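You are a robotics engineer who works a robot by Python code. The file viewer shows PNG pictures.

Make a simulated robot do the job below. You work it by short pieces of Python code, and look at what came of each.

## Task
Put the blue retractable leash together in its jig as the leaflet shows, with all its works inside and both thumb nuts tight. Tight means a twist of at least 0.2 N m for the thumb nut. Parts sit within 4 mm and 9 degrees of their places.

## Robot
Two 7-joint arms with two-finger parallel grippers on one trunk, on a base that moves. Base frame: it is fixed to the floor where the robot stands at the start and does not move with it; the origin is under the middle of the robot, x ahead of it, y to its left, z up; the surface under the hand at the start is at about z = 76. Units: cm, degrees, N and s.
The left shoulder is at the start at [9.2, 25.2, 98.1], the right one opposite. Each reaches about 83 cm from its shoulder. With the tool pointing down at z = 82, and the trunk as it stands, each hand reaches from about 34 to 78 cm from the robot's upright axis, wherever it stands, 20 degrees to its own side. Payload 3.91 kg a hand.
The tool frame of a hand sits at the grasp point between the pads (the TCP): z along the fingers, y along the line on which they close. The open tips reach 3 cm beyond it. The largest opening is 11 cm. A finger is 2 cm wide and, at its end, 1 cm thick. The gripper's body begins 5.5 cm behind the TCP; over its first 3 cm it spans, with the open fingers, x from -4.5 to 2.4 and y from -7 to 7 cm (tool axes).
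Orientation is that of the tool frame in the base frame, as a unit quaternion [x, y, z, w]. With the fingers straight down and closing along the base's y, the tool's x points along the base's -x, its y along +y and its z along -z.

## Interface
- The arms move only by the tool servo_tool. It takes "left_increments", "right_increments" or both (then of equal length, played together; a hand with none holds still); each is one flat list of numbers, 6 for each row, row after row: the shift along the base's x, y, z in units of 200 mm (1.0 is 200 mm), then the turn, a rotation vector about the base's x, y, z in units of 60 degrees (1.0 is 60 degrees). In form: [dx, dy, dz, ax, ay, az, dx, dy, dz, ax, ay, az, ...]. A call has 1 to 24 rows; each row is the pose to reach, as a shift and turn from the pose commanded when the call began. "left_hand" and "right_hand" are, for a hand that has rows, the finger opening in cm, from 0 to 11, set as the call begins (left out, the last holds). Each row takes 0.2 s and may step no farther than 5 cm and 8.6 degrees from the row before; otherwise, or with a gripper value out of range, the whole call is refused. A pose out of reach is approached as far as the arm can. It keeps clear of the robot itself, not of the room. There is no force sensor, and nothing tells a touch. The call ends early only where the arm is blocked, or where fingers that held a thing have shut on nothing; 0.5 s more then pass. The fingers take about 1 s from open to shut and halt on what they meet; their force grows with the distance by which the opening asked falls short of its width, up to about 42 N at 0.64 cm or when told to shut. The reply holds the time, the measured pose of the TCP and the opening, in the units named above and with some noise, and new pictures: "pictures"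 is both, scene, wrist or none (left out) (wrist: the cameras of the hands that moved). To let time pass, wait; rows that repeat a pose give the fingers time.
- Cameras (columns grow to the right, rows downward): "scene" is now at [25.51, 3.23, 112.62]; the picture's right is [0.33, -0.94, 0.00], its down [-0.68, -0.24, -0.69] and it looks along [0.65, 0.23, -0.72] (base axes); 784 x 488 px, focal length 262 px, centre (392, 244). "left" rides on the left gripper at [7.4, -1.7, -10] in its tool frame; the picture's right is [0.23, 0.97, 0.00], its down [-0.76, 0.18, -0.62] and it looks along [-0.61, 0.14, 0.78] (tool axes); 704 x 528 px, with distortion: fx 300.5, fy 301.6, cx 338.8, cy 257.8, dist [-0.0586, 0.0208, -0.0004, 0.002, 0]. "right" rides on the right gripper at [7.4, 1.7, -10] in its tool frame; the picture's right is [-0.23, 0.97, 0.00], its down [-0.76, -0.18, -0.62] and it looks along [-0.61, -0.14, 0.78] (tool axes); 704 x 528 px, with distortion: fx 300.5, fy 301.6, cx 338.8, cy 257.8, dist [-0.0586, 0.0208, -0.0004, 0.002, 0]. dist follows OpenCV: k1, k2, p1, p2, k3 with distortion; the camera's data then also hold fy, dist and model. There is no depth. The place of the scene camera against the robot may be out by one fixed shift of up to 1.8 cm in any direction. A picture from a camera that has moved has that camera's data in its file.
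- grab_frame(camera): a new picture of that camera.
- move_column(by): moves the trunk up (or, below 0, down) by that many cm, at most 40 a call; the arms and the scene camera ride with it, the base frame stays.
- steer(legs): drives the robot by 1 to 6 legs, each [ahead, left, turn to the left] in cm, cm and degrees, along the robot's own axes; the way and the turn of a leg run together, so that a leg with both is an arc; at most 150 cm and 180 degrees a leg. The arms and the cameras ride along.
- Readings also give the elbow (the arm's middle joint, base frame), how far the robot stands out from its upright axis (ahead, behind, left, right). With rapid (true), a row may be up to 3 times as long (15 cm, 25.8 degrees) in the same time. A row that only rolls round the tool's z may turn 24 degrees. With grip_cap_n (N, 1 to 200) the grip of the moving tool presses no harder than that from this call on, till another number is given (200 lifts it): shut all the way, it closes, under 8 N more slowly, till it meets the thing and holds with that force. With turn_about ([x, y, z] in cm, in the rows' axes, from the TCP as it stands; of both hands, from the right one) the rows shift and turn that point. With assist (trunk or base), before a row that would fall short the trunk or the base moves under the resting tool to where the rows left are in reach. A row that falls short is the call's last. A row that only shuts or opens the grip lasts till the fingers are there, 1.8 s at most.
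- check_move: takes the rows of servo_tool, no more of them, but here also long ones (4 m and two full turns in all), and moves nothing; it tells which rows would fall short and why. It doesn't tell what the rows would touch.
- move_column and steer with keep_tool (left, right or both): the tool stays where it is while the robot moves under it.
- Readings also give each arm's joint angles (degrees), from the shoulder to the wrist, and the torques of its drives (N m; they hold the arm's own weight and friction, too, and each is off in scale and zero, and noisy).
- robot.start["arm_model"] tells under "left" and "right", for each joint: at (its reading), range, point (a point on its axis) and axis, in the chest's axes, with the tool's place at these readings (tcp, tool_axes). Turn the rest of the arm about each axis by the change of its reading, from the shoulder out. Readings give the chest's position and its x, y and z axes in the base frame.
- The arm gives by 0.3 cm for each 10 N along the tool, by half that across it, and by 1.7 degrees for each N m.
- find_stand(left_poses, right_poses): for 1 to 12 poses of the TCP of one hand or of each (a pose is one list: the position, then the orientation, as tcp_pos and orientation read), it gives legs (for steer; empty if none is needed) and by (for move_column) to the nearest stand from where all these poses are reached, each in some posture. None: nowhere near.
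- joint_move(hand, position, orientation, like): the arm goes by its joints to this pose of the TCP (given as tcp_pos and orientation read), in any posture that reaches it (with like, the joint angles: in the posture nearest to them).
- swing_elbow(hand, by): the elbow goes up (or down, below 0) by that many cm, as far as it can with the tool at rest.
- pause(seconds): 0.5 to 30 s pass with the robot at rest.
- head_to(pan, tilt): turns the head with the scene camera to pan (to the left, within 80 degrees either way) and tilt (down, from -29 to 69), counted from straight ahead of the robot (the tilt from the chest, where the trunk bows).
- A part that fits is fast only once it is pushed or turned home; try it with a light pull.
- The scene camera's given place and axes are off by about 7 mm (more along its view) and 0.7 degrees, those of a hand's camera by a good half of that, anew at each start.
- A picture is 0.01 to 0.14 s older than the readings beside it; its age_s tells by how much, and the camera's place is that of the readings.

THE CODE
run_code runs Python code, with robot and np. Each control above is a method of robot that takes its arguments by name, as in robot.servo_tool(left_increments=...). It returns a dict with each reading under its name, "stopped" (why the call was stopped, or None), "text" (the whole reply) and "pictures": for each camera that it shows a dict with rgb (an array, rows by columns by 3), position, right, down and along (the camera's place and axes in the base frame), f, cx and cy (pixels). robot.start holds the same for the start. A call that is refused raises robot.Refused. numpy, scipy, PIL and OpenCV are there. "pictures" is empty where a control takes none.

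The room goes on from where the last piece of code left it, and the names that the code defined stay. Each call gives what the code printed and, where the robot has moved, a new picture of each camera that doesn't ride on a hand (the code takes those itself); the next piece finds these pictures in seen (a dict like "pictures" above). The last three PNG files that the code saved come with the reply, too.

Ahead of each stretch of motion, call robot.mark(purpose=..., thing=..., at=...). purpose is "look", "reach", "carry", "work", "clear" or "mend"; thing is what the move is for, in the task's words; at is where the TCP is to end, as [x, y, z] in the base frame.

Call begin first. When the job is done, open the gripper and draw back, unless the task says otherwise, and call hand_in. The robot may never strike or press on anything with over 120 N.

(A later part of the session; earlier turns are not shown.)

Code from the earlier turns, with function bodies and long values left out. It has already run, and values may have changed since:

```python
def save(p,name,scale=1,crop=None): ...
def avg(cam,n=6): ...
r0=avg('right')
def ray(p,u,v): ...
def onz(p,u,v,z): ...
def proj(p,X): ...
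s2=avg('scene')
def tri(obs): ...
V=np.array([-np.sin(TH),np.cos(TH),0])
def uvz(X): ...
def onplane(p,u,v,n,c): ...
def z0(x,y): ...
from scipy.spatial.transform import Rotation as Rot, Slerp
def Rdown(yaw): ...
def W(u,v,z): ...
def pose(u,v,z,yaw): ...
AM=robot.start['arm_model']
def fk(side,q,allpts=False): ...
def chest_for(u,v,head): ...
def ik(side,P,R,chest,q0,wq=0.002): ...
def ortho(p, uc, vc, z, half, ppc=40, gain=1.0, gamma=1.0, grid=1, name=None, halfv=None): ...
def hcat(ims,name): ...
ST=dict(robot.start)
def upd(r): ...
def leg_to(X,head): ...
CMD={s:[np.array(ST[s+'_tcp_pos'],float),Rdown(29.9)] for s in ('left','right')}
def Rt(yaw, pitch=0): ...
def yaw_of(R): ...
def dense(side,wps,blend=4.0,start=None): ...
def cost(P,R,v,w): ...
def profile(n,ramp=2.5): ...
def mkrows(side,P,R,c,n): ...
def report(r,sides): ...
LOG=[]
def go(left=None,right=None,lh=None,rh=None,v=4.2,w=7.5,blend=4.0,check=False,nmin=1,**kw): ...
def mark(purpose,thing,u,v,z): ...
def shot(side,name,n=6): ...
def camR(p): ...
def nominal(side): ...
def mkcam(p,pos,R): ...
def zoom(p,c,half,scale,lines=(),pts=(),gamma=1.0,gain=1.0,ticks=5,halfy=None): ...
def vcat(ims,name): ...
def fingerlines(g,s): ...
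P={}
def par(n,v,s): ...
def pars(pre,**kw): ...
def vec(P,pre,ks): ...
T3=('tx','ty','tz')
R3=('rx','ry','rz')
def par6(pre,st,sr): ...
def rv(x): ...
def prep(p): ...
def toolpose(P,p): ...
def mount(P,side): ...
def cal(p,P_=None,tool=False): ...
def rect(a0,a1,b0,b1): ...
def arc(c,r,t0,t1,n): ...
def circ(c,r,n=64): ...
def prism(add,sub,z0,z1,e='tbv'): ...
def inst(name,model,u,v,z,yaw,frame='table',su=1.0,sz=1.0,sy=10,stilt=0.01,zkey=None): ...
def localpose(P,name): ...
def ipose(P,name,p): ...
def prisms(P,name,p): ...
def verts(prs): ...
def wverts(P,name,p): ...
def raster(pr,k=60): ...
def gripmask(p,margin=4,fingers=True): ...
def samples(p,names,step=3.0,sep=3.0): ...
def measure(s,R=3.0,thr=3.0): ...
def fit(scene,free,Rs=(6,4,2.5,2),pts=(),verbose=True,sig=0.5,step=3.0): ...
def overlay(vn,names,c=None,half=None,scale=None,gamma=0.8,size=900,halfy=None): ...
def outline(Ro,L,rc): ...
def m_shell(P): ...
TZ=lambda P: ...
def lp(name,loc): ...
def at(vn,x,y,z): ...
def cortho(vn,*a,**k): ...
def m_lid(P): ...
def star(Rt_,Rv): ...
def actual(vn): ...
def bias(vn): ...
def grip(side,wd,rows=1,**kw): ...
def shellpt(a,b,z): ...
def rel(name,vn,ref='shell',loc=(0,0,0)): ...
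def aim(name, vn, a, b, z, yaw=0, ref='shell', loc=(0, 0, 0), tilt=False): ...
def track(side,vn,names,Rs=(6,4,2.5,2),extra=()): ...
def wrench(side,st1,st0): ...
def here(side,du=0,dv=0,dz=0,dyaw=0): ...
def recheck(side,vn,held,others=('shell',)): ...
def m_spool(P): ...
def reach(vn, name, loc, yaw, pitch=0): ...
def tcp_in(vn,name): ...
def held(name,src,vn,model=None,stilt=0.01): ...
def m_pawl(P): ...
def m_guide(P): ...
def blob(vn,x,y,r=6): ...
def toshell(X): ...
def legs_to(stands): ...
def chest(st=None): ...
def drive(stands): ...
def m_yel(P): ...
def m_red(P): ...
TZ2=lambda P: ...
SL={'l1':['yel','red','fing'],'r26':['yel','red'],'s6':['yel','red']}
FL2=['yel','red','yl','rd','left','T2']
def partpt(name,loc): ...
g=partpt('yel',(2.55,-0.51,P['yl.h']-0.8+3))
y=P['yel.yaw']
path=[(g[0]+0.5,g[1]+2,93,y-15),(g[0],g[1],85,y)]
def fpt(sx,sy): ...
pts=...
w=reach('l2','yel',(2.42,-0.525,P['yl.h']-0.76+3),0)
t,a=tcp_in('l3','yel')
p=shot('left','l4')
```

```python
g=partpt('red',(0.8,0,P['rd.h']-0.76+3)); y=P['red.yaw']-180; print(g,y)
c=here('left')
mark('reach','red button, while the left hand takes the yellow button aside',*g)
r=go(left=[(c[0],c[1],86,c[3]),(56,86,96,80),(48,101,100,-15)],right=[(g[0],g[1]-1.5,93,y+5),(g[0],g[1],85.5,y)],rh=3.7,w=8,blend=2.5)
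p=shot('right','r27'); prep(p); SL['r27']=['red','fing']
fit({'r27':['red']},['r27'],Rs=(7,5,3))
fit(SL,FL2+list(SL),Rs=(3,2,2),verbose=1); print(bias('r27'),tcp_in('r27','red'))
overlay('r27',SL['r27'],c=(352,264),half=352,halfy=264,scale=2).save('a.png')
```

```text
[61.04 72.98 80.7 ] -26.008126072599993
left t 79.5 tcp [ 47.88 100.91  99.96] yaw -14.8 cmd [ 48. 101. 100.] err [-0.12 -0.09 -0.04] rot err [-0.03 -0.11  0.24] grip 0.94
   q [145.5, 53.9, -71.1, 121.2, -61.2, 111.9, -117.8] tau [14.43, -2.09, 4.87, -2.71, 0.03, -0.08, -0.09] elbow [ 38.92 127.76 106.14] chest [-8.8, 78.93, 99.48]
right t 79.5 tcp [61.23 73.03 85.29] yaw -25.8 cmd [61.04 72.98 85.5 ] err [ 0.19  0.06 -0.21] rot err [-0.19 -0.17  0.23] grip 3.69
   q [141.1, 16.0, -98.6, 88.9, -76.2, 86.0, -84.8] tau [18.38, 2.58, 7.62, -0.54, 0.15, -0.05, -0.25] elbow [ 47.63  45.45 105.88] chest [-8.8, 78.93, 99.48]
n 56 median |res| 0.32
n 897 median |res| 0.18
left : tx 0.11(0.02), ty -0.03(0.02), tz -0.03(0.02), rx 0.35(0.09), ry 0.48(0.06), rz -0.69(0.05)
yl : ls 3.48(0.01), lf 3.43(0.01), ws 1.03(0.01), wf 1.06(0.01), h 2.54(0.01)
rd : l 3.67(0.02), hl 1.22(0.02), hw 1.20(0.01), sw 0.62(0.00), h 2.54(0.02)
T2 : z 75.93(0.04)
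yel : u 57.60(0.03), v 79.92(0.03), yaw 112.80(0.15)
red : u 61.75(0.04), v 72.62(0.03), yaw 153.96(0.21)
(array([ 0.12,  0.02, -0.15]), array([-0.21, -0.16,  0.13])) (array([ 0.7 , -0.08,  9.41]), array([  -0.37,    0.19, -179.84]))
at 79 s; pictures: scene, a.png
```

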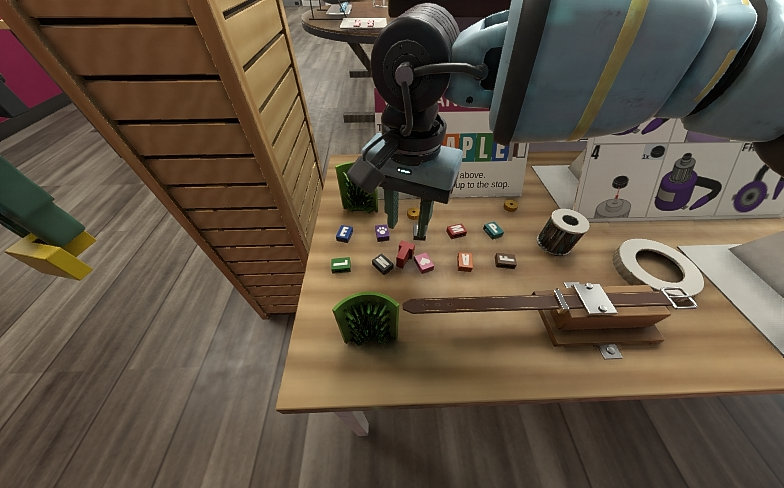

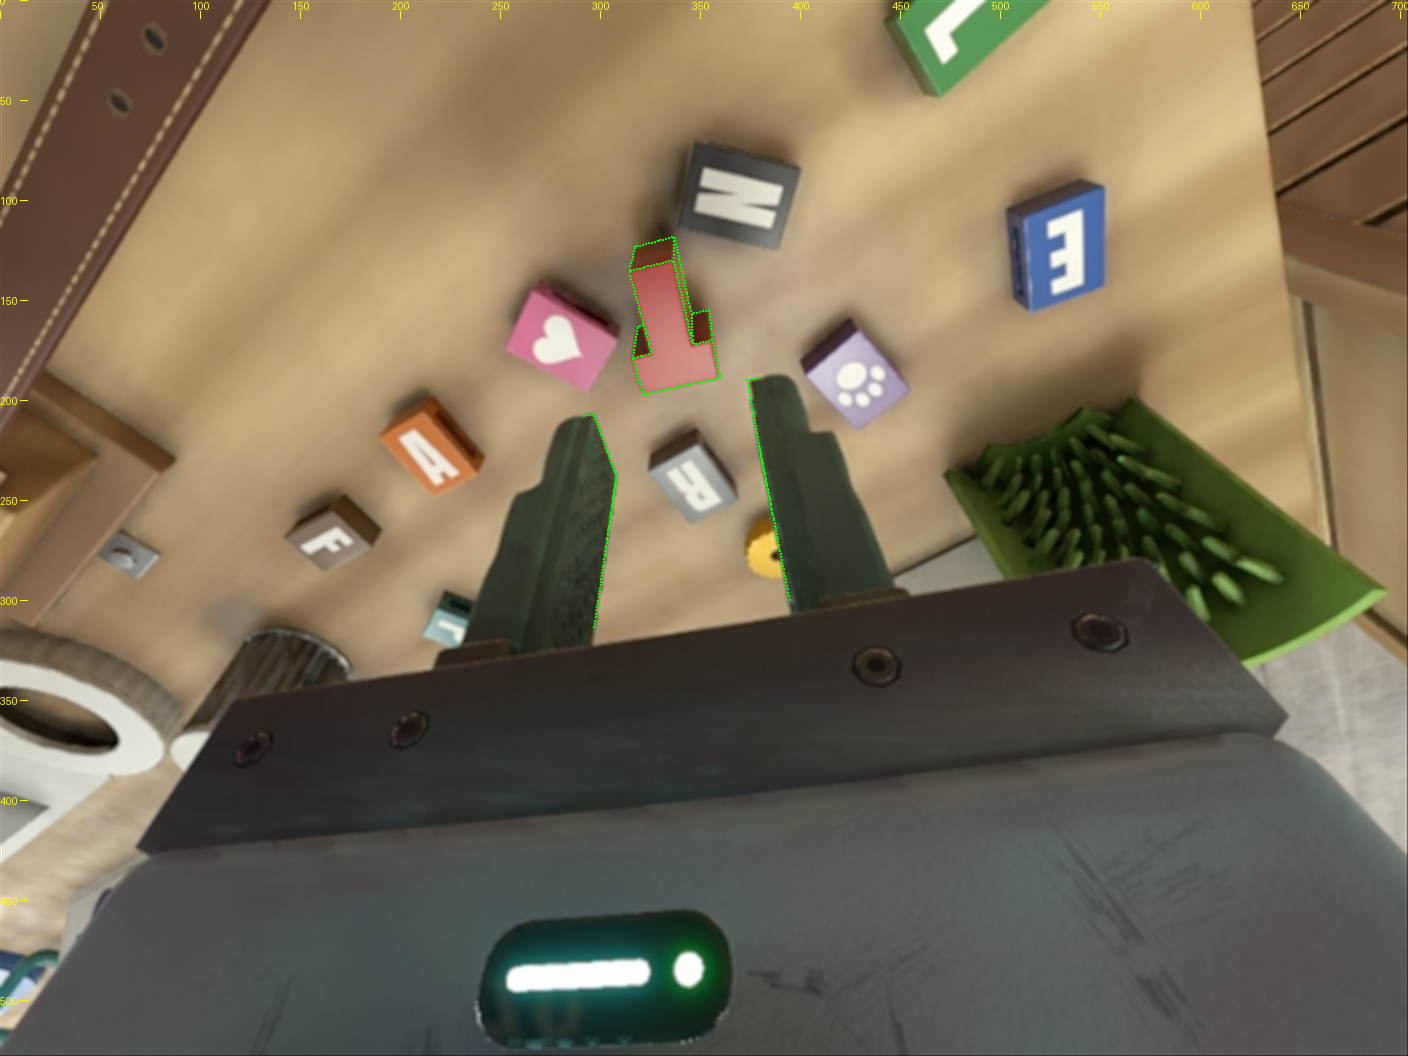

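```python
w=reach('r27','red',(0.8,0,P['rd.h']-0.76+3),-180)
mark('reach','red button',*w[:3])
r=go(right=[w],v=1.2)
p=shot('right','r28'); prep(p); SL['r28']=['red','fing']
fit({'r28':['red']},['r28'],Rs=(5,4,3))
fit(SL,FL2+list(SL),Rs=(3,2,2),verbose=1); t,a=tcp_in('r28','red'); print(bias('r28'),t,a)
assert abs(t[0]-0.8)<0.25 and abs(t[1])<0.25 and abs(t[2]-4.79)<0.15
r=grip('right',0); assert 2.1<r['right_grip_width']<2.6
p=shot('right','r29'); prep(p); held('hred','red','r28',stilt=0.5)
fit({'r29':['hred']},['hred'],Rs=(4,3,2))
c=here('right')
mark('carry','red button',47,55,100)
r=go(right=[(c[0],c[1],86,c[3]),(58,69,95,-55),(47,55,100,-120)],w=8,blend=2.5)
p=shot('right','r30'); prep(p); fit({'r30':['hred']},['hred'],Rs=(4,3,2))
hcat([overlay('r29',['hred'],c=(335,190),half=80,size=600),overlay('r30',['hred'],c=(335,190),half=80,size=600)],'a.png')
```

```text
right t 81.1 tcp [61.01 72.83 80.93] yaw -26.2 cmd [60.92 72.95 80.87] err [ 0.09 -0.12  0.06] rot err [-0.11 -0.2  -0.06] grip 3.69
   q [137.0, 16.3, -100.7, 90.3, -80.2, 82.2, -83.4] tau [17.89, 2.35, 7.63, -0.05, 0.1, -0.15, -0.14] elbow [ 47.84  45.33 103.5 ] chest [-8.79, 78.93, 99.48]
n 100 median |res| 0.13
n 1100 median |res| 0.19
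left : tx 0.10(0.02), ty -0.02(0.01), tz -0.04(0.02), rx 0.38(0.09), ry 0.45(0.06), rz -0.67(0.05)
yl : ls 3.48(0.01), lf 3.43(0.01), ws 1.03(0.01), wf 1.06(0.01), h 2.54(0.01)
rd : l 3.67(0.01), hl 1.21(0.01), hw 1.22(0.01), sw 0.62(0.00), h 2.55(0.02)
T2 : z 75.95(0.04)
yel : u 57.57(0.03), v 79.90(0.03), yaw 112.76(0.15)
red : u 61.72(0.03), v 72.58(0.03), yaw 153.57(0.14)
(array([ 0.12, -0.  , -0.05]), array([-0.07, -0.21, -0.06])) [ 0.77 -0.02  4.87] [   0.03   -0.24 -179.8 ]
right t 81.7 tcp [61.   72.83 80.93] yaw -26.2 cmd [60.92 72.95 80.87] err [ 0.08 -0.12  0.06] rot err [-0.11 -0.2  -0.06] grip 2.32
   q [137.0, 16.3, -100.7, 90.3, -80.2, 82.2, -83.3] tau [18.06, 2.18, 7.67, -0.21, 0.15, -0.07, -0.19] elbow [ 47.84  45.33 103.5 ] chest [-8.8, 78.93, 99.48]
n 72 median |res| 0.16
hred : u 0.75(0.02), v 0.04(0.02), z -4.85(0.03), yaw 181.01(0.32), ra -0.18(0.20), rb 0.02(0.23)
right t 85.2 tcp [47.14 54.92 99.87] yaw -120.2 cmd [ 47.  55. 100.] err [ 0.14 -0.08 -0.13] rot err [-0.43 -0.17 -0.22] grip 2.32
   q [159.8, 51.0, -89.1, 119.3, -58.5, 102.7, 10.1] tau [11.85, -2.17, 5.87, -2.38, 0.11, 0.01, -0.16] elbow [ 34.37  28.19 110.62] chest [-8.79, 78.93, 99.45]
n 70 median |res| 0.12
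hred : u 0.78(0.02), v 0.04(0.02), z -4.93(0.03), yaw 180.89(0.33), ra -0.21(0.21), rb -0.36(0.22)
at 85 s; pictures: scene, a.png
```

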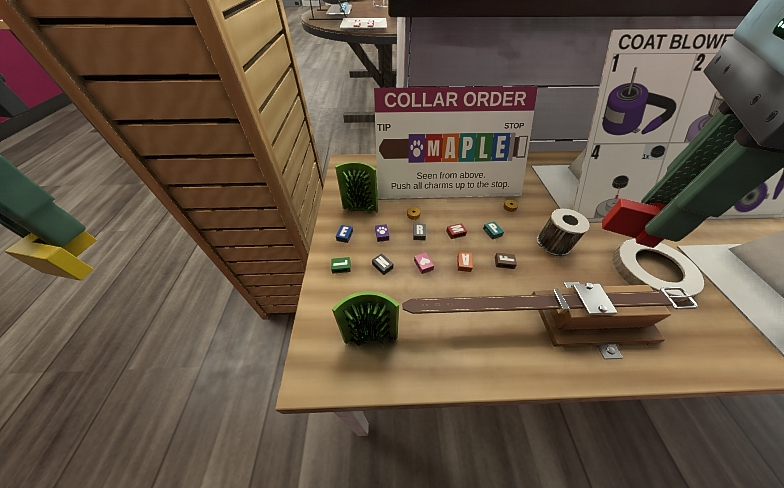

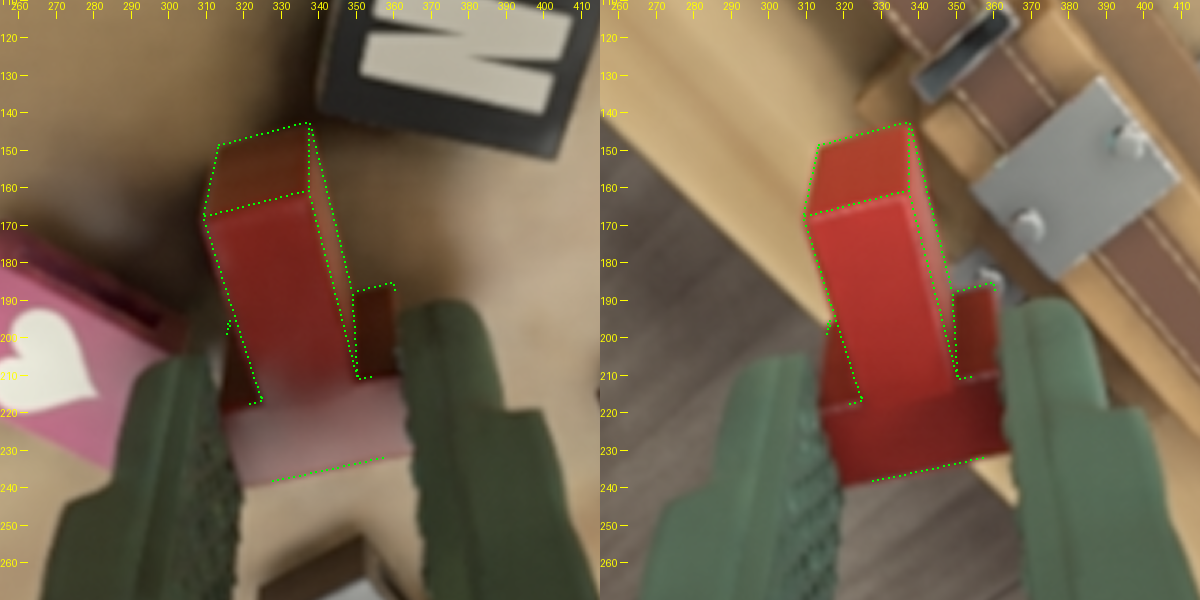

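```python
c2=cal(s2)
b=at('s2',553,155,75.83); print('dryer near base',b, at('s2',530,143,75.83),at('s2',579,148,75.83))
print('dryer top',uvz(onplane(c2,585.5,63,V,-104)),uvz(onplane(c2,585.5,63,V,-102)), 'from r0', uvz(tri([(c2,580,78),(cal(r0),3,405)])[0]))
def clear_leaf(X):
    X=uvz(X); a=np.array([40.4,75.8]); b=np.array([55.5,102.3]); t=np.clip((X[[0,2]]-a)@(b-a)/((b-a)@(b-a)),0,1); d=np.linalg.norm(X[[0,2]]-a-t*(b-a))
    return np.hypot(d,max(0,-17-X[1],X[1]-26))
def clear_dry(X):
    X=uvz(X); return np.hypot(np.hypot(X[0]-46,X[1]+104),max(0,X[2]-100))-5
def armpts(side,q,ch):
    p,r,pts,axs=fk(side,q,True); w=ch[0]+pts@ch[1].T; tcp=ch[0]+ch[1]@p
    return np.vstack([np.linspace(w[1],w[3],6),np.linspace(w[3],w[5],8),np.linspace(w[5],tcp,4)])
def plan(st,side,seq,q=None):
    ch=chest_for(*st); q=np.array(ST[side+'_joint angles'] if q is None else q); lo,hi=np.array(AM[side]['range']).T
    for (u,v,z,y) in seq:
        q,e,el=ik(side,W(u,v,z),Rdown(17.4+y),ch,q); A=armpts(side,q,ch)
        print('  ',side,(u,v,z,y),q.round(0),'err %.1f'%e,'elbow',uvz(el).round(0),'leaf %.0f dryer %.0f'%(min(map(clear_leaf,A)),min(map(clear_dry,A))))
for st in [(3,-55,33),(4,-52,30)]:
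    print(st)
    plan(st,'left',[(45,-30,95,0),(55.3,-43.8,88,-1),(55.3,-43.8,81.6,-1)])
    plan(st,'right',[(50,-55,95,-140),(53.5,-40.3,81.6,-181),(66.8,-46.7,86,-175),(66.8,-46.7,79,-175),(47.8,-47.2,86,-181),(47.8,-47.2,81.6,-181)])
```

```text
dryer near base [ 43.63 -98.15  75.83] [  52.28 -101.14   75.83] [  40.04 -108.81   75.83]
dryer top [  47.19 -104.     97.71] [  46.66 -102.     98.02] from r0 [  48.24 -106.88   93.42]
(3, -55, 33)
   left (45, -30, 95, 0) [ 141.   33.  -79.  107.  -73.  104. -119.] err 0.0 elbow [ 28.  -5. 106.] leaf 14 dryer 69
   left (55.3, -43.8, 88, -1) [ 135.    5.  -86.   79.  -82.   96. -123.] err 0.0 elbow [ 37. -19. 103.] leaf 16 dryer 56
   left (55.3, -43.8, 81.6, -1) [ 130.    6.  -90.   81.  -87.   91. -122.] err 0.0 elbow [ 37. -19. 100.] leaf 14 dryer 56
   right (50, -55, 95, -140) [157.  34. -98. 111. -64.  91.  50.] err 0.0 elbow [ 47. -86. 112.] leaf 38 dryer 17
   right (53.5, -40.3, 81.6, -181) [ 144.    9. -108.   87.  -72.   76.   90.] err 0.0 elbow [ 50. -70. 107.] leaf 23 dryer 27
   right (66.8, -46.7, 86, -175) [ 143.   13. -107.   65.  -70.   85.   59.] err 0.0 elbow [ 51. -73. 106.] leaf 32 dryer 26
   right (66.8, -46.7, 79, -175) [ 137.   14. -109.   66.  -74.   79.   60.] err 0.0 elbow [ 51. -73. 103.] leaf 32 dryer 25
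   right (47.8, -47.2, 86, -181) [ 152.   20. -106.  109.  -69.   77.   99.] err 0.0 elbow [ 49. -77. 111.] leaf 30 dryer 23
   right (47.8, -47.2, 81.6, -181) [ 148.   20. -109.  110.  -74.   73.  101.] err 0.0 elbow [ 50. -77. 109.] leaf 30 dryer 23
(4, -52, 30)
   left (45, -30, 95, 0) [ 141.   34.  -79.  111.  -71.  103. -112.] err 0.0 elbow [ 31.  -3. 106.] leaf 14 dryer 69
   left (55.3, -43.8, 88, -1) [ 136.    6.  -87.   83.  -82.   96. -117.] err 0.0 elbow [ 39. -18. 104.] leaf 14 dryer 56
   left (55.3, -43.8, 81.6, -1) [ 130.    7.  -91.   85.  -86.   90. -116.] err 0.0 elbow [ 40. -17. 100.] leaf 12 dryer 56
   right (50, -55, 95, -140) [157.  35. -97. 113. -63.  91.  49.] err 0.0 elbow [ 47. -86. 112.] leaf 38 dryer 17
   right (53.5, -40.3, 81.6, -181) [ 144.   10. -108.   91.  -72.   76.   90.] err 0.0 elbow [ 50. -70. 107.] leaf 23 dryer 28
   right (66.8, -46.7, 86, -175) [ 143.   14. -106.   69.  -71.   85.   59.] err 0.0 elbow [ 51. -73. 107.] leaf 32 dryer 26
   right (66.8, -46.7, 79, -175) [ 138.   14. -109.   70.  -74.   78.   60.] err 0.0 elbow [ 51. -73. 103.] leaf 32 dryer 26
   right (47.8, -47.2, 86, -181) [ 152.   21. -106.  112.  -70.   76.   99.] err 0.0 elbow [ 49. -77. 111.] leaf 30 dryer 24
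   right (47.8, -47.2, 81.6, -181) [ 148.   20. -109.  113.  -75.   72.  101.] err 0.0 elbow [ 50. -77. 109.] leaf 30 dryer 24
at 85 s; pictures: none, as the robot has not moved
```

```python
mark('carry','yellow and red buttons to the jig',55.3,-43.8,81.6)
r=drive([(-3,-22,15.5),(4,-52,30)])
s7=shot('scene','s7'); prep(s7)
N=['shell','pspool','-pdrum','-pguide','-ppawl','lid']
fit({'s7':N},['s7'],Rs=(5,3,2),verbose=2)
l5=shot('left','l5'); prep(l5); r31=shot('right','r31'); prep(r31)
fit({'l5':['hyel']},['hyel'],Rs=(3,2))
hcat([overlay('l5',N+['hyel'],c=(352,264),half=352,halfy=264,scale=1.1),overlay('r31',N+['hred'],c=(352,264),half=352,halfy=264,scale=1.1)],'a.png')
```

```text
[[  -6.8 -100.7    0.2]
 [   4.2  -30.6   14.5]]
left t 97.4 tcp [ 37.89 -18.51 100.05] yaw -0.3 cmd [ 37.81 -18.52  99.87] err [0.08 0.01 0.18] rot err [-0.01  0.   -0.13] grip 0.94
   q [146.4, 54.0, -72.1, 121.0, -60.9, 111.5, -118.5] tau [14.71, -2.39, 4.68, -2.71, -0.06, 0.0, -0.1] elbow [ 22.57   4.96 106.29] chest [26.2, -43.36, 99.31]
right t 97.4 tcp [ 48.97 -63.26 100.03] yaw -105.3 cmd [ 48.64 -63.24  99.86] err [ 0.33 -0.02  0.17] rot err [-0.06 -0.15 -0.16] grip 2.32
   q [159.6, 51.2, -88.9, 119.3, -58.5, 102.5, 9.9] tau [11.76, -1.38, 6.08, -2.42, 0.11, -0.14, -0.18] elbow [ 43.49 -92.55 111.07] chest [26.2, -43.36, 99.31]
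stand [  5.05 -50.99   0.  ] 29.9
n 426 median |res| 0.18
s7 : tx 0.07(0.03), ty -0.18(0.03), tz -0.04(0.03), rx 0.02(0.05), ry -0.06(0.04), rz -0.14(0.04)
n 76 median |res| 0.17
hyel : u -2.40(0.02), v 0.50(0.01), z -4.70(0.04), yaw 0.11(0.26), ra 0.02(0.34), rb 0.22(0.17)
at 97 s; pictures: scene, a.png
```

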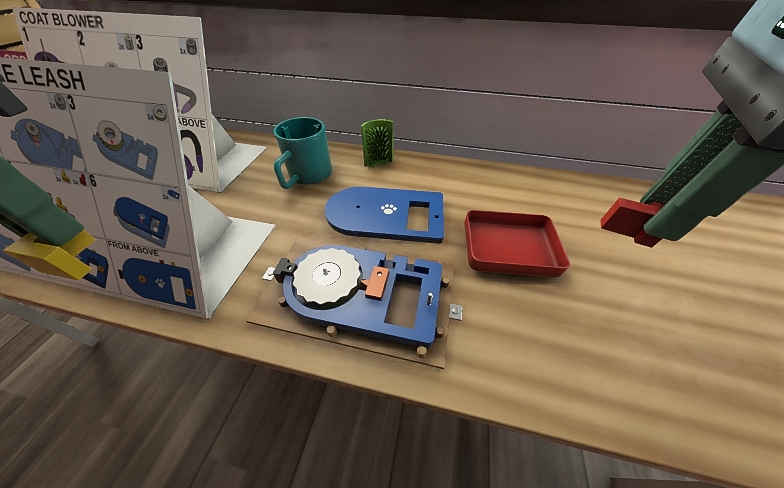

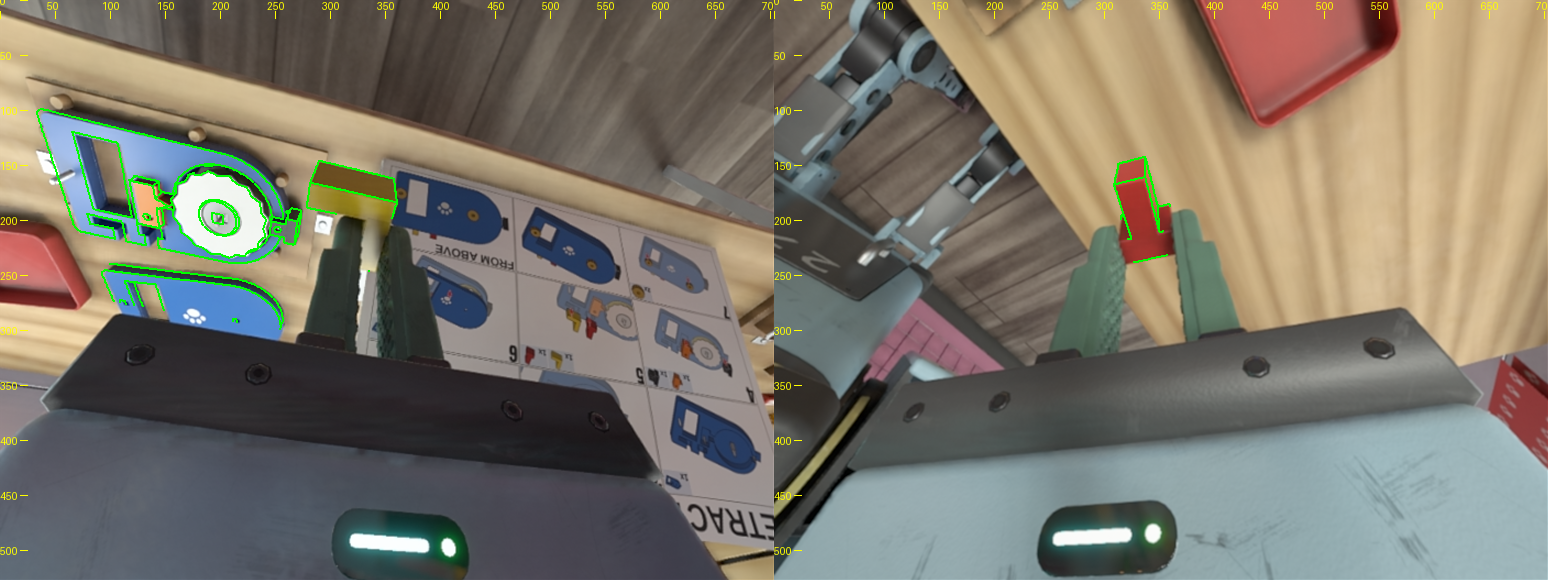

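```python
SL['l5']=N+['hyel']; SL['l4']=['hyel']
fit({'l5':N+['hyel']},['l5'],Rs=(4,3,2),verbose=2)
w=aim('hyel','l5',3.885,-11.085,1.4); print(w[:3],yaw_of(w[3]))
mark('carry','yellow button into its pocket',w[0],w[1],w[2]-3)
r=go(left=[(w[0]-0.5,w[1]+0.7,90.5,w[3]),w],blend=4,v=3.8)
p=shot('left','l6'); prep(p)
N2=['shell','pspool','-pdrum','-pguide','ppawl','hyel']
fit({'l6':N2},['l6'],Rs=(7,5,3,2),verbose=2); print(rel('hyel','l6'))
SL['l6']=N2; FL2+=['hyel']
fit(SL,FL2+list(SL)+['ppawl'],Rs=(3,2,2),verbose=1); print(rel('hyel','l6'),bias('l6'))
overlay('l6',N2,c=(352,264),half=352,halfy=264,scale=2).save('a.png')
```

```text
n 606 median |res| 0.23
l5 : tx 0.09(0.02), ty -0.13(0.02), tz 0.12(0.03), rx 0.14(0.04), ry -0.02(0.04), rz -0.38(0.03)
(np.float64(55.00429915316457), np.float64(-43.61648576285259), np.float64(84.22252810132564)) -0.9861807848410535
left t 100.4 tcp [ 55.01 -43.88  84.3 ] yaw -1.3 cmd [ 55.   -43.62  84.22] err [ 0.   -0.26  0.08] rot err [-0.01  0.   -0.32] grip 0.94
   q [134.5, 5.7, -90.6, 85.7, -82.4, 90.7, -114.1] tau [22.37, 1.47, 6.09, -0.5, 0.0, -0.02, -0.1] elbow [ 40.35 -16.42 102.5 ] chest [26.23, -43.35, 99.26]
n 925 median |res| 0.33
l6 : tx -0.09(0.01), ty -0.04(0.00), tz -0.13(0.01), rx 0.04(0.02), ry -0.35(0.04), rz -0.75(0.02)
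(array([  3.73, -11.11,   1.05]), array([-0.03, -0.15, -0.5 ]))
n 2693 median |res| 0.21
left : tx 0.29(0.01), ty 0.04(0.01), tz 0.00(0.02), rx -0.01(0.05), ry 0.03(0.04), rz -0.14(0.04)
ppawl : u 1.76(0.00), v -7.61(0.01), z -1.49(0.02), yaw 0.03(0.11)
yl : ls 3.50(0.01), lf 3.44(0.01), ws 1.03(0.01), wf 1.05(0.01), h 2.52(0.01)
rd : l 3.67(0.01), hl 1.20(0.01), hw 1.22(0.01), sw 0.62(0.00), h 2.57(0.02)
T2 : z 75.94(0.04)
yel : u 57.57(0.03), v 79.87(0.03), yaw 112.17(0.14)
red : u 61.66(0.03), v 72.53(0.03), yaw 153.49(0.13)
hyel : u -2.46(0.02), v 0.53(0.01), z -4.75(0.04), yaw -0.60(0.18), ra 0.19(0.27), rb 0.15(0.16)
(array([  3.7 , -11.13,   0.99]), array([ 0.13, -0.1 , -0.7 ])) (array([ 0.01, -0.22,  0.01]), array([-0.09, -0.24, -0.55]))
at 100 s; pictures: scene, a.png
```

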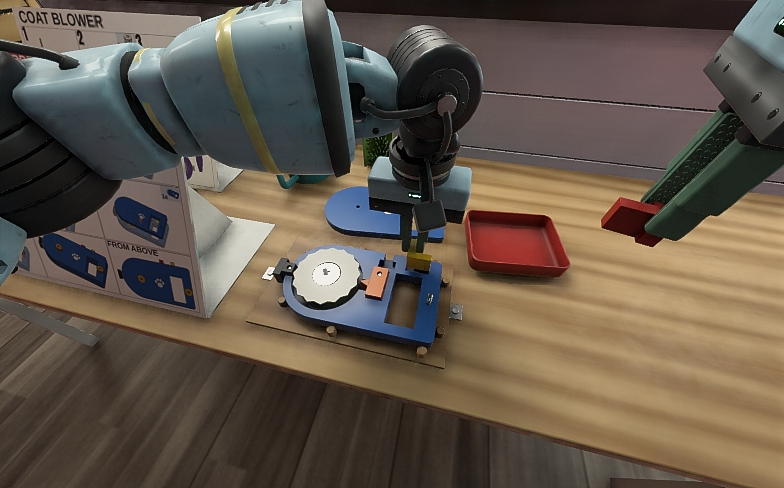

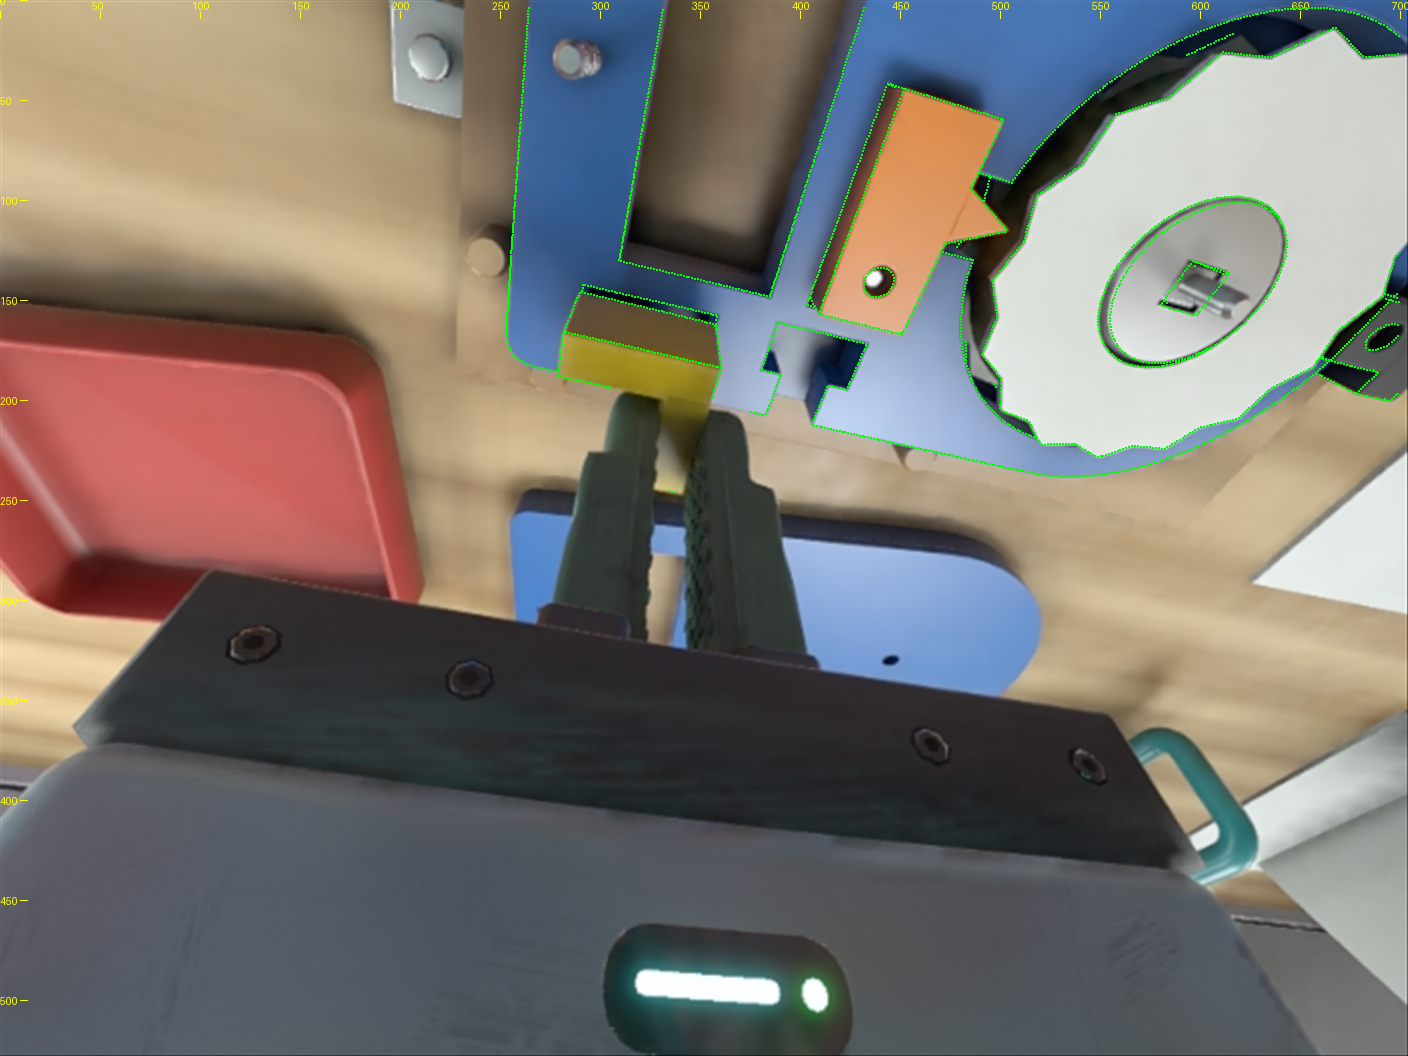

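```python
st0=dict(ST)
w1=aim('hyel','l6',3.88,-11.08,0.55,0); w2=aim('hyel','l6',3.88,-11.08,-0.4,0)
r=go(left=[w1,w2],v=0.4,blend=0.15)
print('wrench on hand',wrench('left',ST,st0))
p=shot('left','l7'); prep(p); fit({'l7':N2},['l7'],Rs=(7,5,3,2),verbose=2); print(rel('hyel','l7'),bias('l7')); SL['l7']=N2
overlay('l7',N2,c=(340,190),half=110,halfy=80,scale=6).save('a.png')
```

```text
left t 101.8 tcp [ 55.41 -43.58  83.05] yaw -0.4 cmd [ 55.19 -43.55  82.83] err [ 0.22 -0.04  0.22] rot err [-0.14 -0.09 -0.09] grip 0.94
   q [133.8, 5.6, -92.4, 85.4, -82.8, 88.8, -113.6] tau [22.05, 1.95, 6.0, -0.41, -0.23, -0.11, -0.1] elbow [ 40.59 -16.5  102.33] chest [26.16, -43.29, 99.5]
wrench on hand [ 0.29 -0.82  0.79  0.15  0.29  0.  ]
n 899 median |res| 0.24
l7 : tx -0.09(0.00), ty -0.18(0.00), tz -0.09(0.01), rx 0.01(0.02), ry -0.19(0.04), rz -0.24(0.02)
(array([  3.94, -11.08,  -0.25]), array([ 0.  , -0.12,  0.24])) (array([ 0.08, -0.19,  0.16]), array([-0.21, -0.27, -0.31]))
at 102 s; pictures: scene, a.png
```

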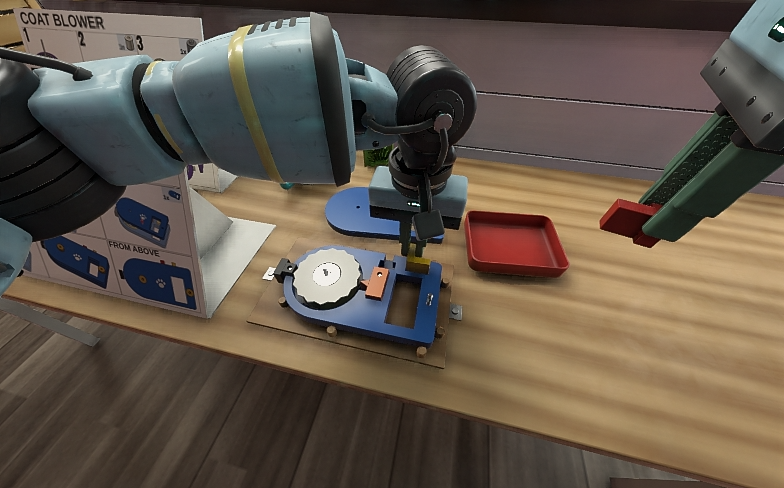

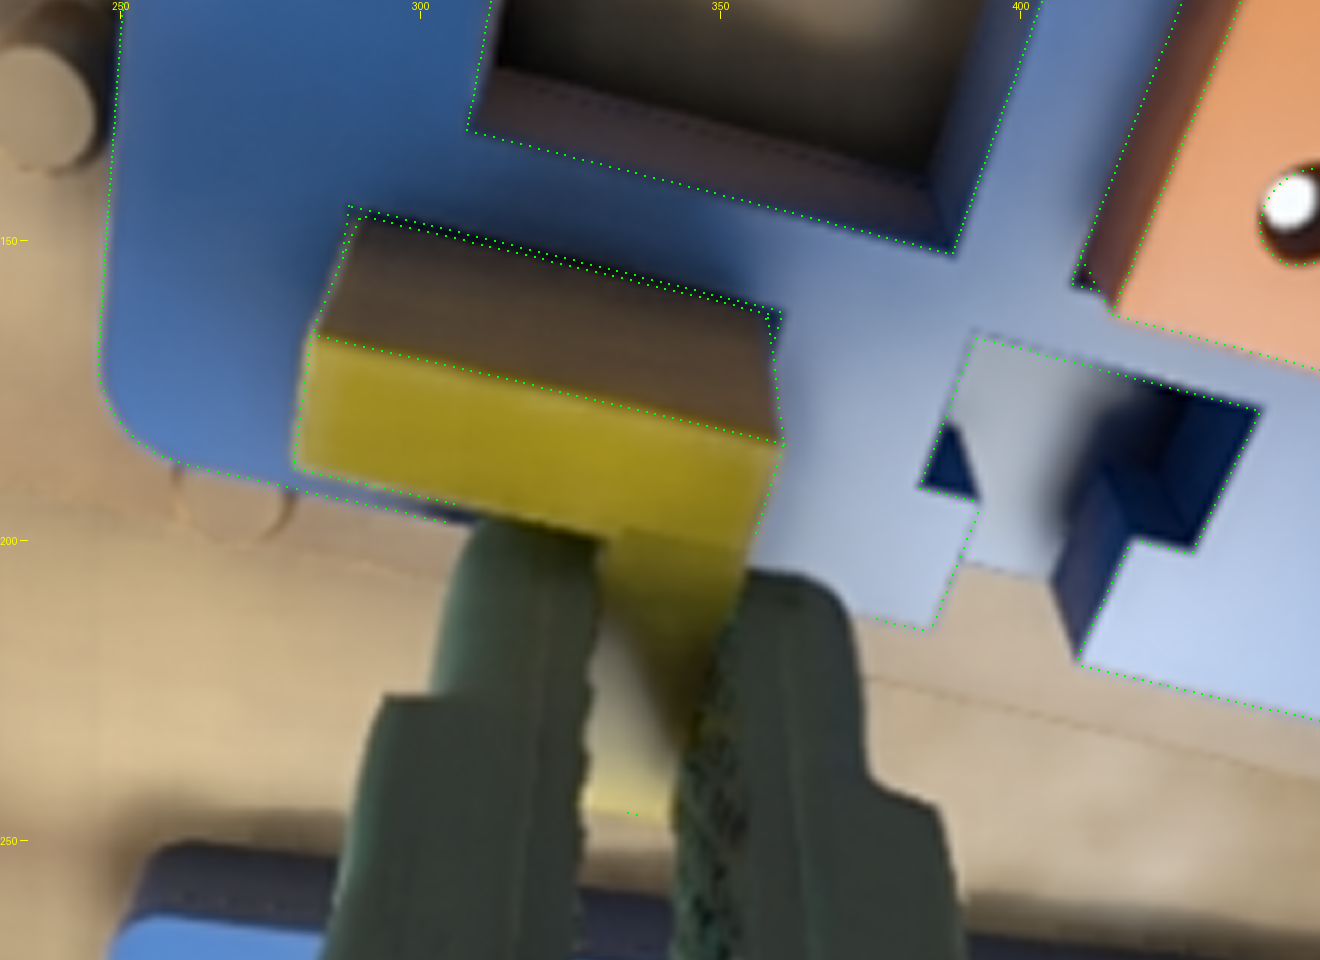

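```python
r=go(left=[aim('hyel','l7',3.89,-11.08,-1.58-0.2,0)],v=0.5)
print('wrench on hand',wrench('left',ST,st0))
p=shot('left','l8'); prep(p); fit({'l8':N2},['l8'],Rs=(7,5,3,2),verbose=2); print(rel('hyel','l8'),bias('l8')); SL['l8']=N2
overlay('l8',N2,c=(340,190),half=110,halfy=80,scale=5).save('a.png')
```

```text
left t 103.2 tcp [ 55.24 -43.67  81.65] yaw -0.7 cmd [ 55.14 -43.56  81.29] err [ 0.1  -0.11  0.36] rot err [-0.13  0.02 -0.19] grip 0.94
   q [132.5, 5.6, -93.2, 85.6, -83.9, 87.8, -114.0] tau [19.78, 0.18, 5.11, -0.63, 0.01, -0.02, -0.21] elbow [ 40.31 -16.28 101.45] chest [26.15, -43.3, 99.5]
wrench on hand [-2.03  2.47  4.17 -0.42 -0.4   0.11]
n 963 median |res| 0.26
l8 : tx 0.04(0.00), ty -0.08(0.00), tz -0.09(0.00), rx -0.04(0.02), ry -0.30(0.04), rz -0.36(0.02)
(array([  3.95, -11.06,  -1.61]), array([-0.09, -0.09, -0.23])) (array([ 0.13, -0.18,  0.33]), array([-0.3 , -0.23, -0.54]))
at 103 s; pictures: scene, a.png
```

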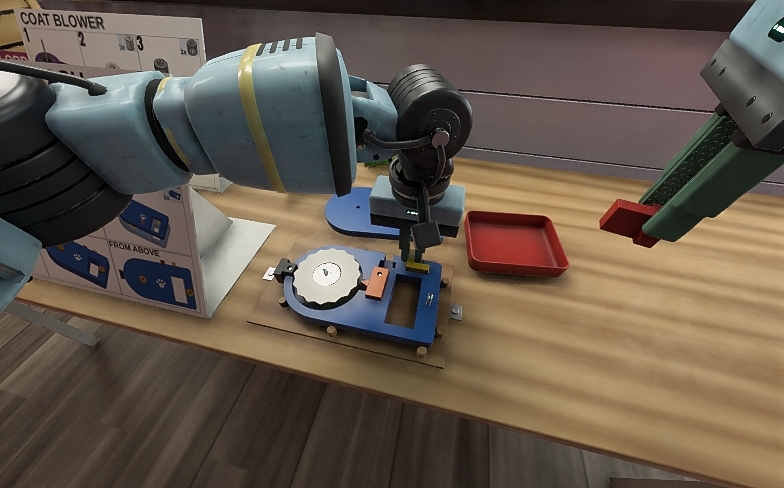

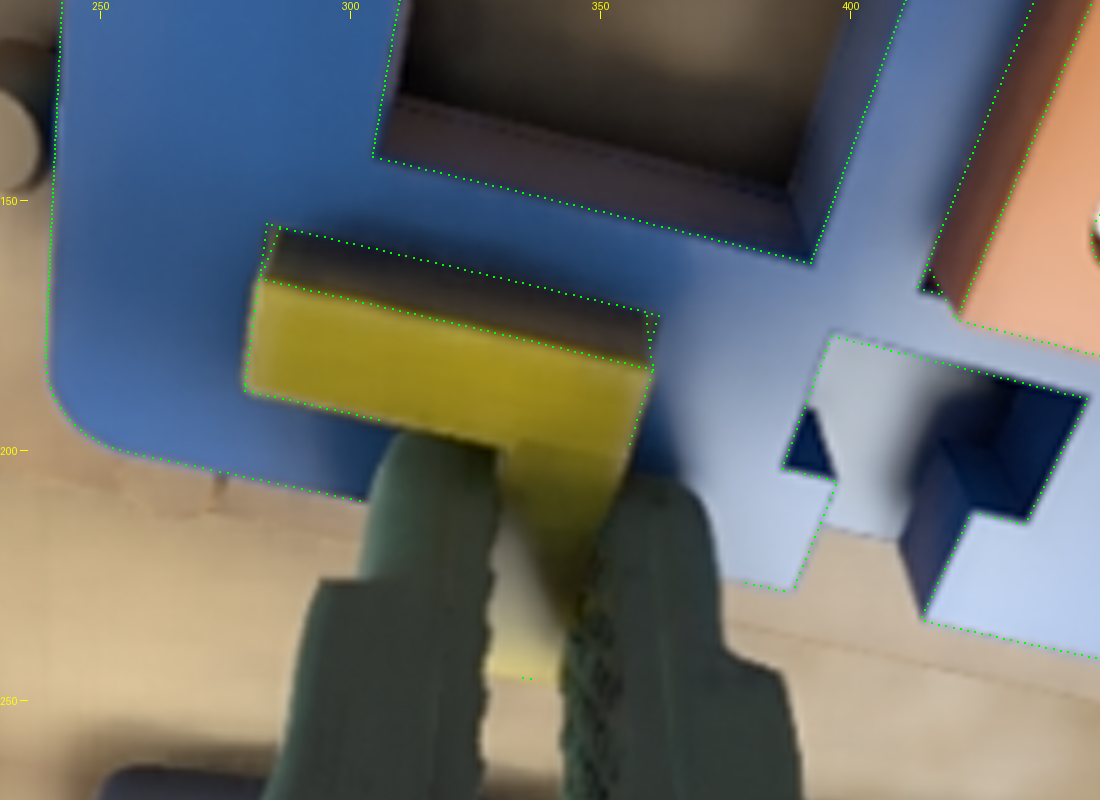

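```python
def nrows(T):
    n=1
    while np.diff(np.r_[0,profile(n)]).max()*T>1.0: n+=1
    return max(n,3)
def go2(first,p1,second,p2,delay,v=4.2,w=8,blend=3.0,check=False,**kw):
    D={first:dense(first,p1,blend),second:dense(second,p2,blend)}; rows={}
    for s in D:
        c=cost(*D[s],v,w); rows[s]=np.array(mkrows(s,*D[s],c,nrows(c[-1]))).reshape(-1,6)
    rows[second]=np.vstack([np.zeros((delay,6)),rows[second]]); n=max(map(len,rows.values())); print({s:len(x) for s,x in rows.items()})
    a={s+'_increments':[float(t) for t in np.vstack([x]+[x[-1:]]*(n-len(x))).ravel()] for s,x in rows.items()}
    t=robot.check_move(**a)['text']
    if check or 'every row is in reach' not in t:
        print(t)
        if check: return
        raise Exception('not in reach')
    r=upd(robot.servo_tool(**a,**kw))
    for s in D: CMD[s]=[D[s][0][-1].copy(),D[s][1][-1]]
    report(r,D); LOG.append((dict(ST),{s:list(CMD[s]) for s in CMD}))
    if r['stopped']:
        for s in D: CMD[s]=[np.array(r[s+'_tcp_pos'],float),Rot.from_quat(r[s+'_orientation'])]
    return r
mark('clear','yellow button',38,-19,100)
r=grip('left',1.9)
inst('hred','red',0.76,0.03,-4.87,180.5,frame='tool',su=0.1,sz=0.04,stilt=0.3)
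fit({n:['hred'] for n in ('r29','r30','r31')},['hred'],Rs=(3,2))
w=aim('hred','r31',3.71,-8.10,1.7); print(w[:3],yaw_of(w[3]))
c=here('left')
mark('carry','red button into its pocket',w[0],w[1],w[2]-3.3)
r=go2('left',[(c[0],c[1],88,c[3]),(38,-19,100,5)],'right',[(w[0],w[1]-0.7,91,w[3]),w],7,v=4.0)
p=shot('right','r32'); prep(p)
inst('pyel','yel',3.9,-11.08,-1.58,0,frame='shell',su=0.3,sz=0.1)
N3=['shell','pspool','-pdrum','-pguide','ppawl','-pyel','hred']
fit({'r32':N3},['r32'],Rs=(9,7,5,3,2),verbose=2); print(rel('hred','r32'),bias('r32'))
overlay('r32',N3,c=(352,264),half=352,halfy=264,scale=2).save('a.png')
```

```text
left t 103.8 tcp [ 55.24 -43.67  81.66] yaw -0.7 cmd [ 55.14 -43.56  81.29] err [ 0.1  -0.11  0.37] rot err [-0.13  0.02 -0.19] grip 1.95
   q [132.5, 5.6, -93.2, 85.5, -83.9, 87.7, -113.9] tau [21.28, 1.6, 5.29, -0.01, -0.18, 0.0, -0.06] elbow [ 40.47 -16.69 101.28] chest [26.15, -43.3, 99.5]
n 213 median |res| 0.29
hred : u 0.77(0.01), v 0.04(0.02), z -4.91(0.02), yaw 180.87(0.19), ra -0.17(0.21), rb -0.41(0.13)
(np.float64(53.23367105222329), np.float64(-40.17957976188307), np.float64(84.97271113491)) 177.8518348219768
{'left': 12, 'right': 21}
left t 108.4 tcp [ 38.08 -19.12 100.06] yaw 4.9 cmd [ 38. -19. 100.] err [ 0.08 -0.12  0.06] rot err [ 0.11 -0.01 -0.14] grip 1.97
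   q [150.4, 53.5, -76.8, 120.7, -60.1, 109.2, -113.9] tau [14.45, -2.36, 5.06, -2.84, -0.02, -0.07, -0.17] elbow [ 22.32   4.46 107.71] chest [26.42, -43.29, 99.29]
right t 108.4 tcp [ 53.61 -40.25  84.92] yaw 178.0 cmd [ 53.23 -40.18  84.97] err [ 0.37 -0.07 -0.05] rot err [-0.32  0.19  0.15] grip 2.32
   q [146.8, 12.2, -104.4, 93.8, -70.7, 79.5, 92.3] tau [16.91, 2.79, 7.06, -1.12, 0.08, -0.14, -0.17] elbow [ 50.88 -70.19 109.02] chest [26.42, -43.29, 99.29]
n 441 median |res| 0.23
r32 : tx 0.07(0.01), ty 0.07(0.01), tz 0.09(0.01), rx 0.12(0.05), ry 0.03(0.06), rz -0.35(0.03)
(array([ 3.84, -8.04,  1.64]), array([ 0.06,  0.53, -0.09])) (array([0.36, 0.03, 0.04]), array([-0.11,  0.15, -0.25]))
at 108 s; pictures: scene, a.png
```

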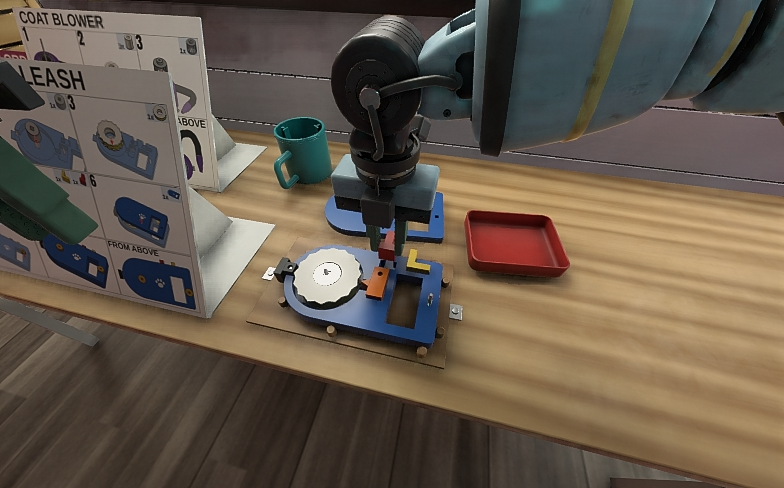

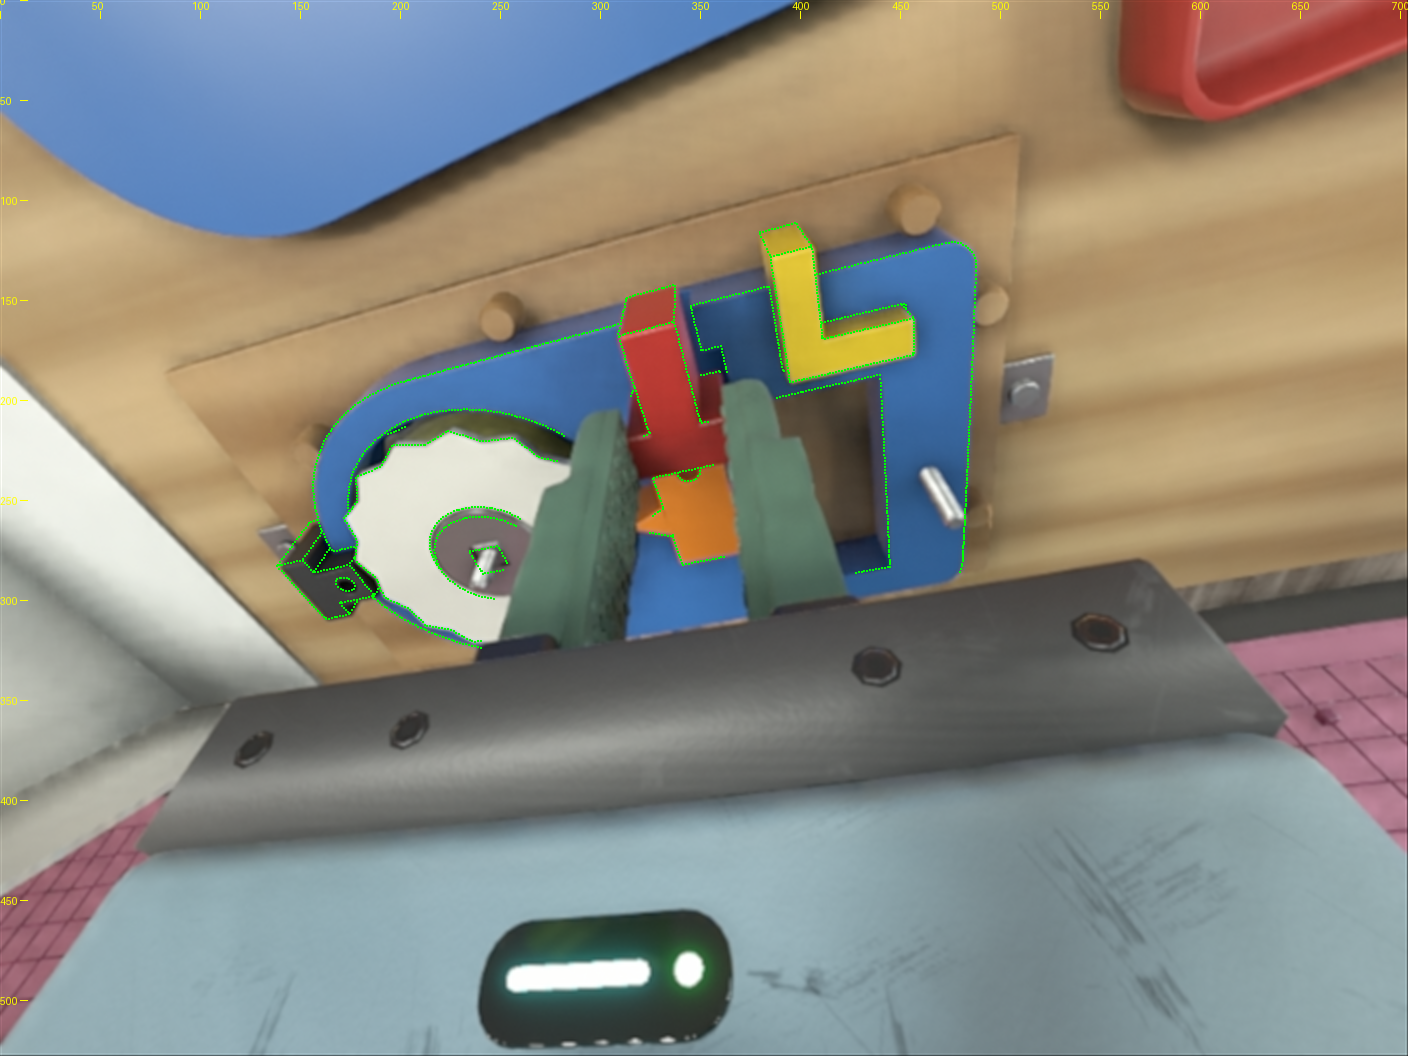

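```python
st0=dict(ST)
w1=aim('hred','r32',3.715,-8.10,0.9,0); w2=aim('hred','r32',3.715,-8.10,-0.45,0)
r=go(right=[w1,w2],v=0.5,blend=0.2)
F=wrench('right',ST,st0); print('wrench on hand',F)
p=shot('right','r33'); prep(p); fit({'r33':N3},['r33'],Rs=(7,5,3,2),verbose=2); t,a=rel('hred','r33'); print(t,a,bias('r33'))
last='r33'
if t[2]<-0.22 and F[2]<6:
    r=go(right=[aim('hred','r33',3.715,-8.10,-1.58-0.2,0)],v=0.5)
    print('wrench on hand',wrench('right',ST,st0))
    p=shot('right','r34'); prep(p); fit({'r34':N3},['r34'],Rs=(7,5,3,2),verbose=2); print(rel('hred','r34'),bias('r34')); last='r34'
overlay(last,N3,c=(350,200),half=150,halfy=110,scale=4).save('a.png')
```

```text
right t 110.0 tcp [ 53.36 -40.16  82.89] yaw 178.0 cmd [ 53.11 -40.23  82.88] err [0.25 0.07 0.01] rot err [-0.32  0.18  0.06] grip 2.32
   q [145.0, 12.1, -105.7, 94.8, -72.7, 77.6, 93.2] tau [16.97, 2.8, 7.28, -1.0, 0.08, -0.1, -0.15] elbow [ 50.93 -70.25 107.67] chest [26.42, -43.3, 99.29]
wrench on hand [ 0.51  0.23 -0.48 -0.01  0.09  0.02]
n 435 median |res| 0.25
r33 : tx 0.13(0.00), ty 0.00(0.01), tz 0.03(0.01), rx 0.18(0.05), ry 0.00(0.06), rz -0.35(0.03)
[ 3.64 -8.1  -0.46] [ 0.06  0.48 -0.11] (array([0.28, 0.03, 0.03]), array([-0.11,  0.09, -0.36]))
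right t 111.0 tcp [ 53.46 -40.13  81.72] yaw 178.0 cmd [ 53.19 -40.24  81.56] err [0.27 0.1  0.16] rot err [-0.23  0.05 -0.05] grip 2.32
   q [144.7, 11.8, -107.2, 95.0, -73.0, 75.8, 93.2] tau [14.47, 3.18, 5.47, -0.47, -0.08, 0.16, -0.17] elbow [ 51.21 -70.06 107.64] chest [26.4, -43.31, 99.29]
wrench on hand [ 0.29  2.05  4.71 -0.11  0.2  -0.  ]
n 426 median |res| 0.24
r34 : tx 0.02(0.00), ty -0.07(0.01), tz 0.01(0.01), rx 0.07(0.04), ry -0.06(0.07), rz -0.43(0.02)
(array([ 3.68, -8.09, -1.59]), array([ 0.09,  0.36, -0.17])) (array([0.24, 0.04, 0.23]), array([-0.08, -0.02, -0.53]))
at 111 s; pictures: scene, a.png
```

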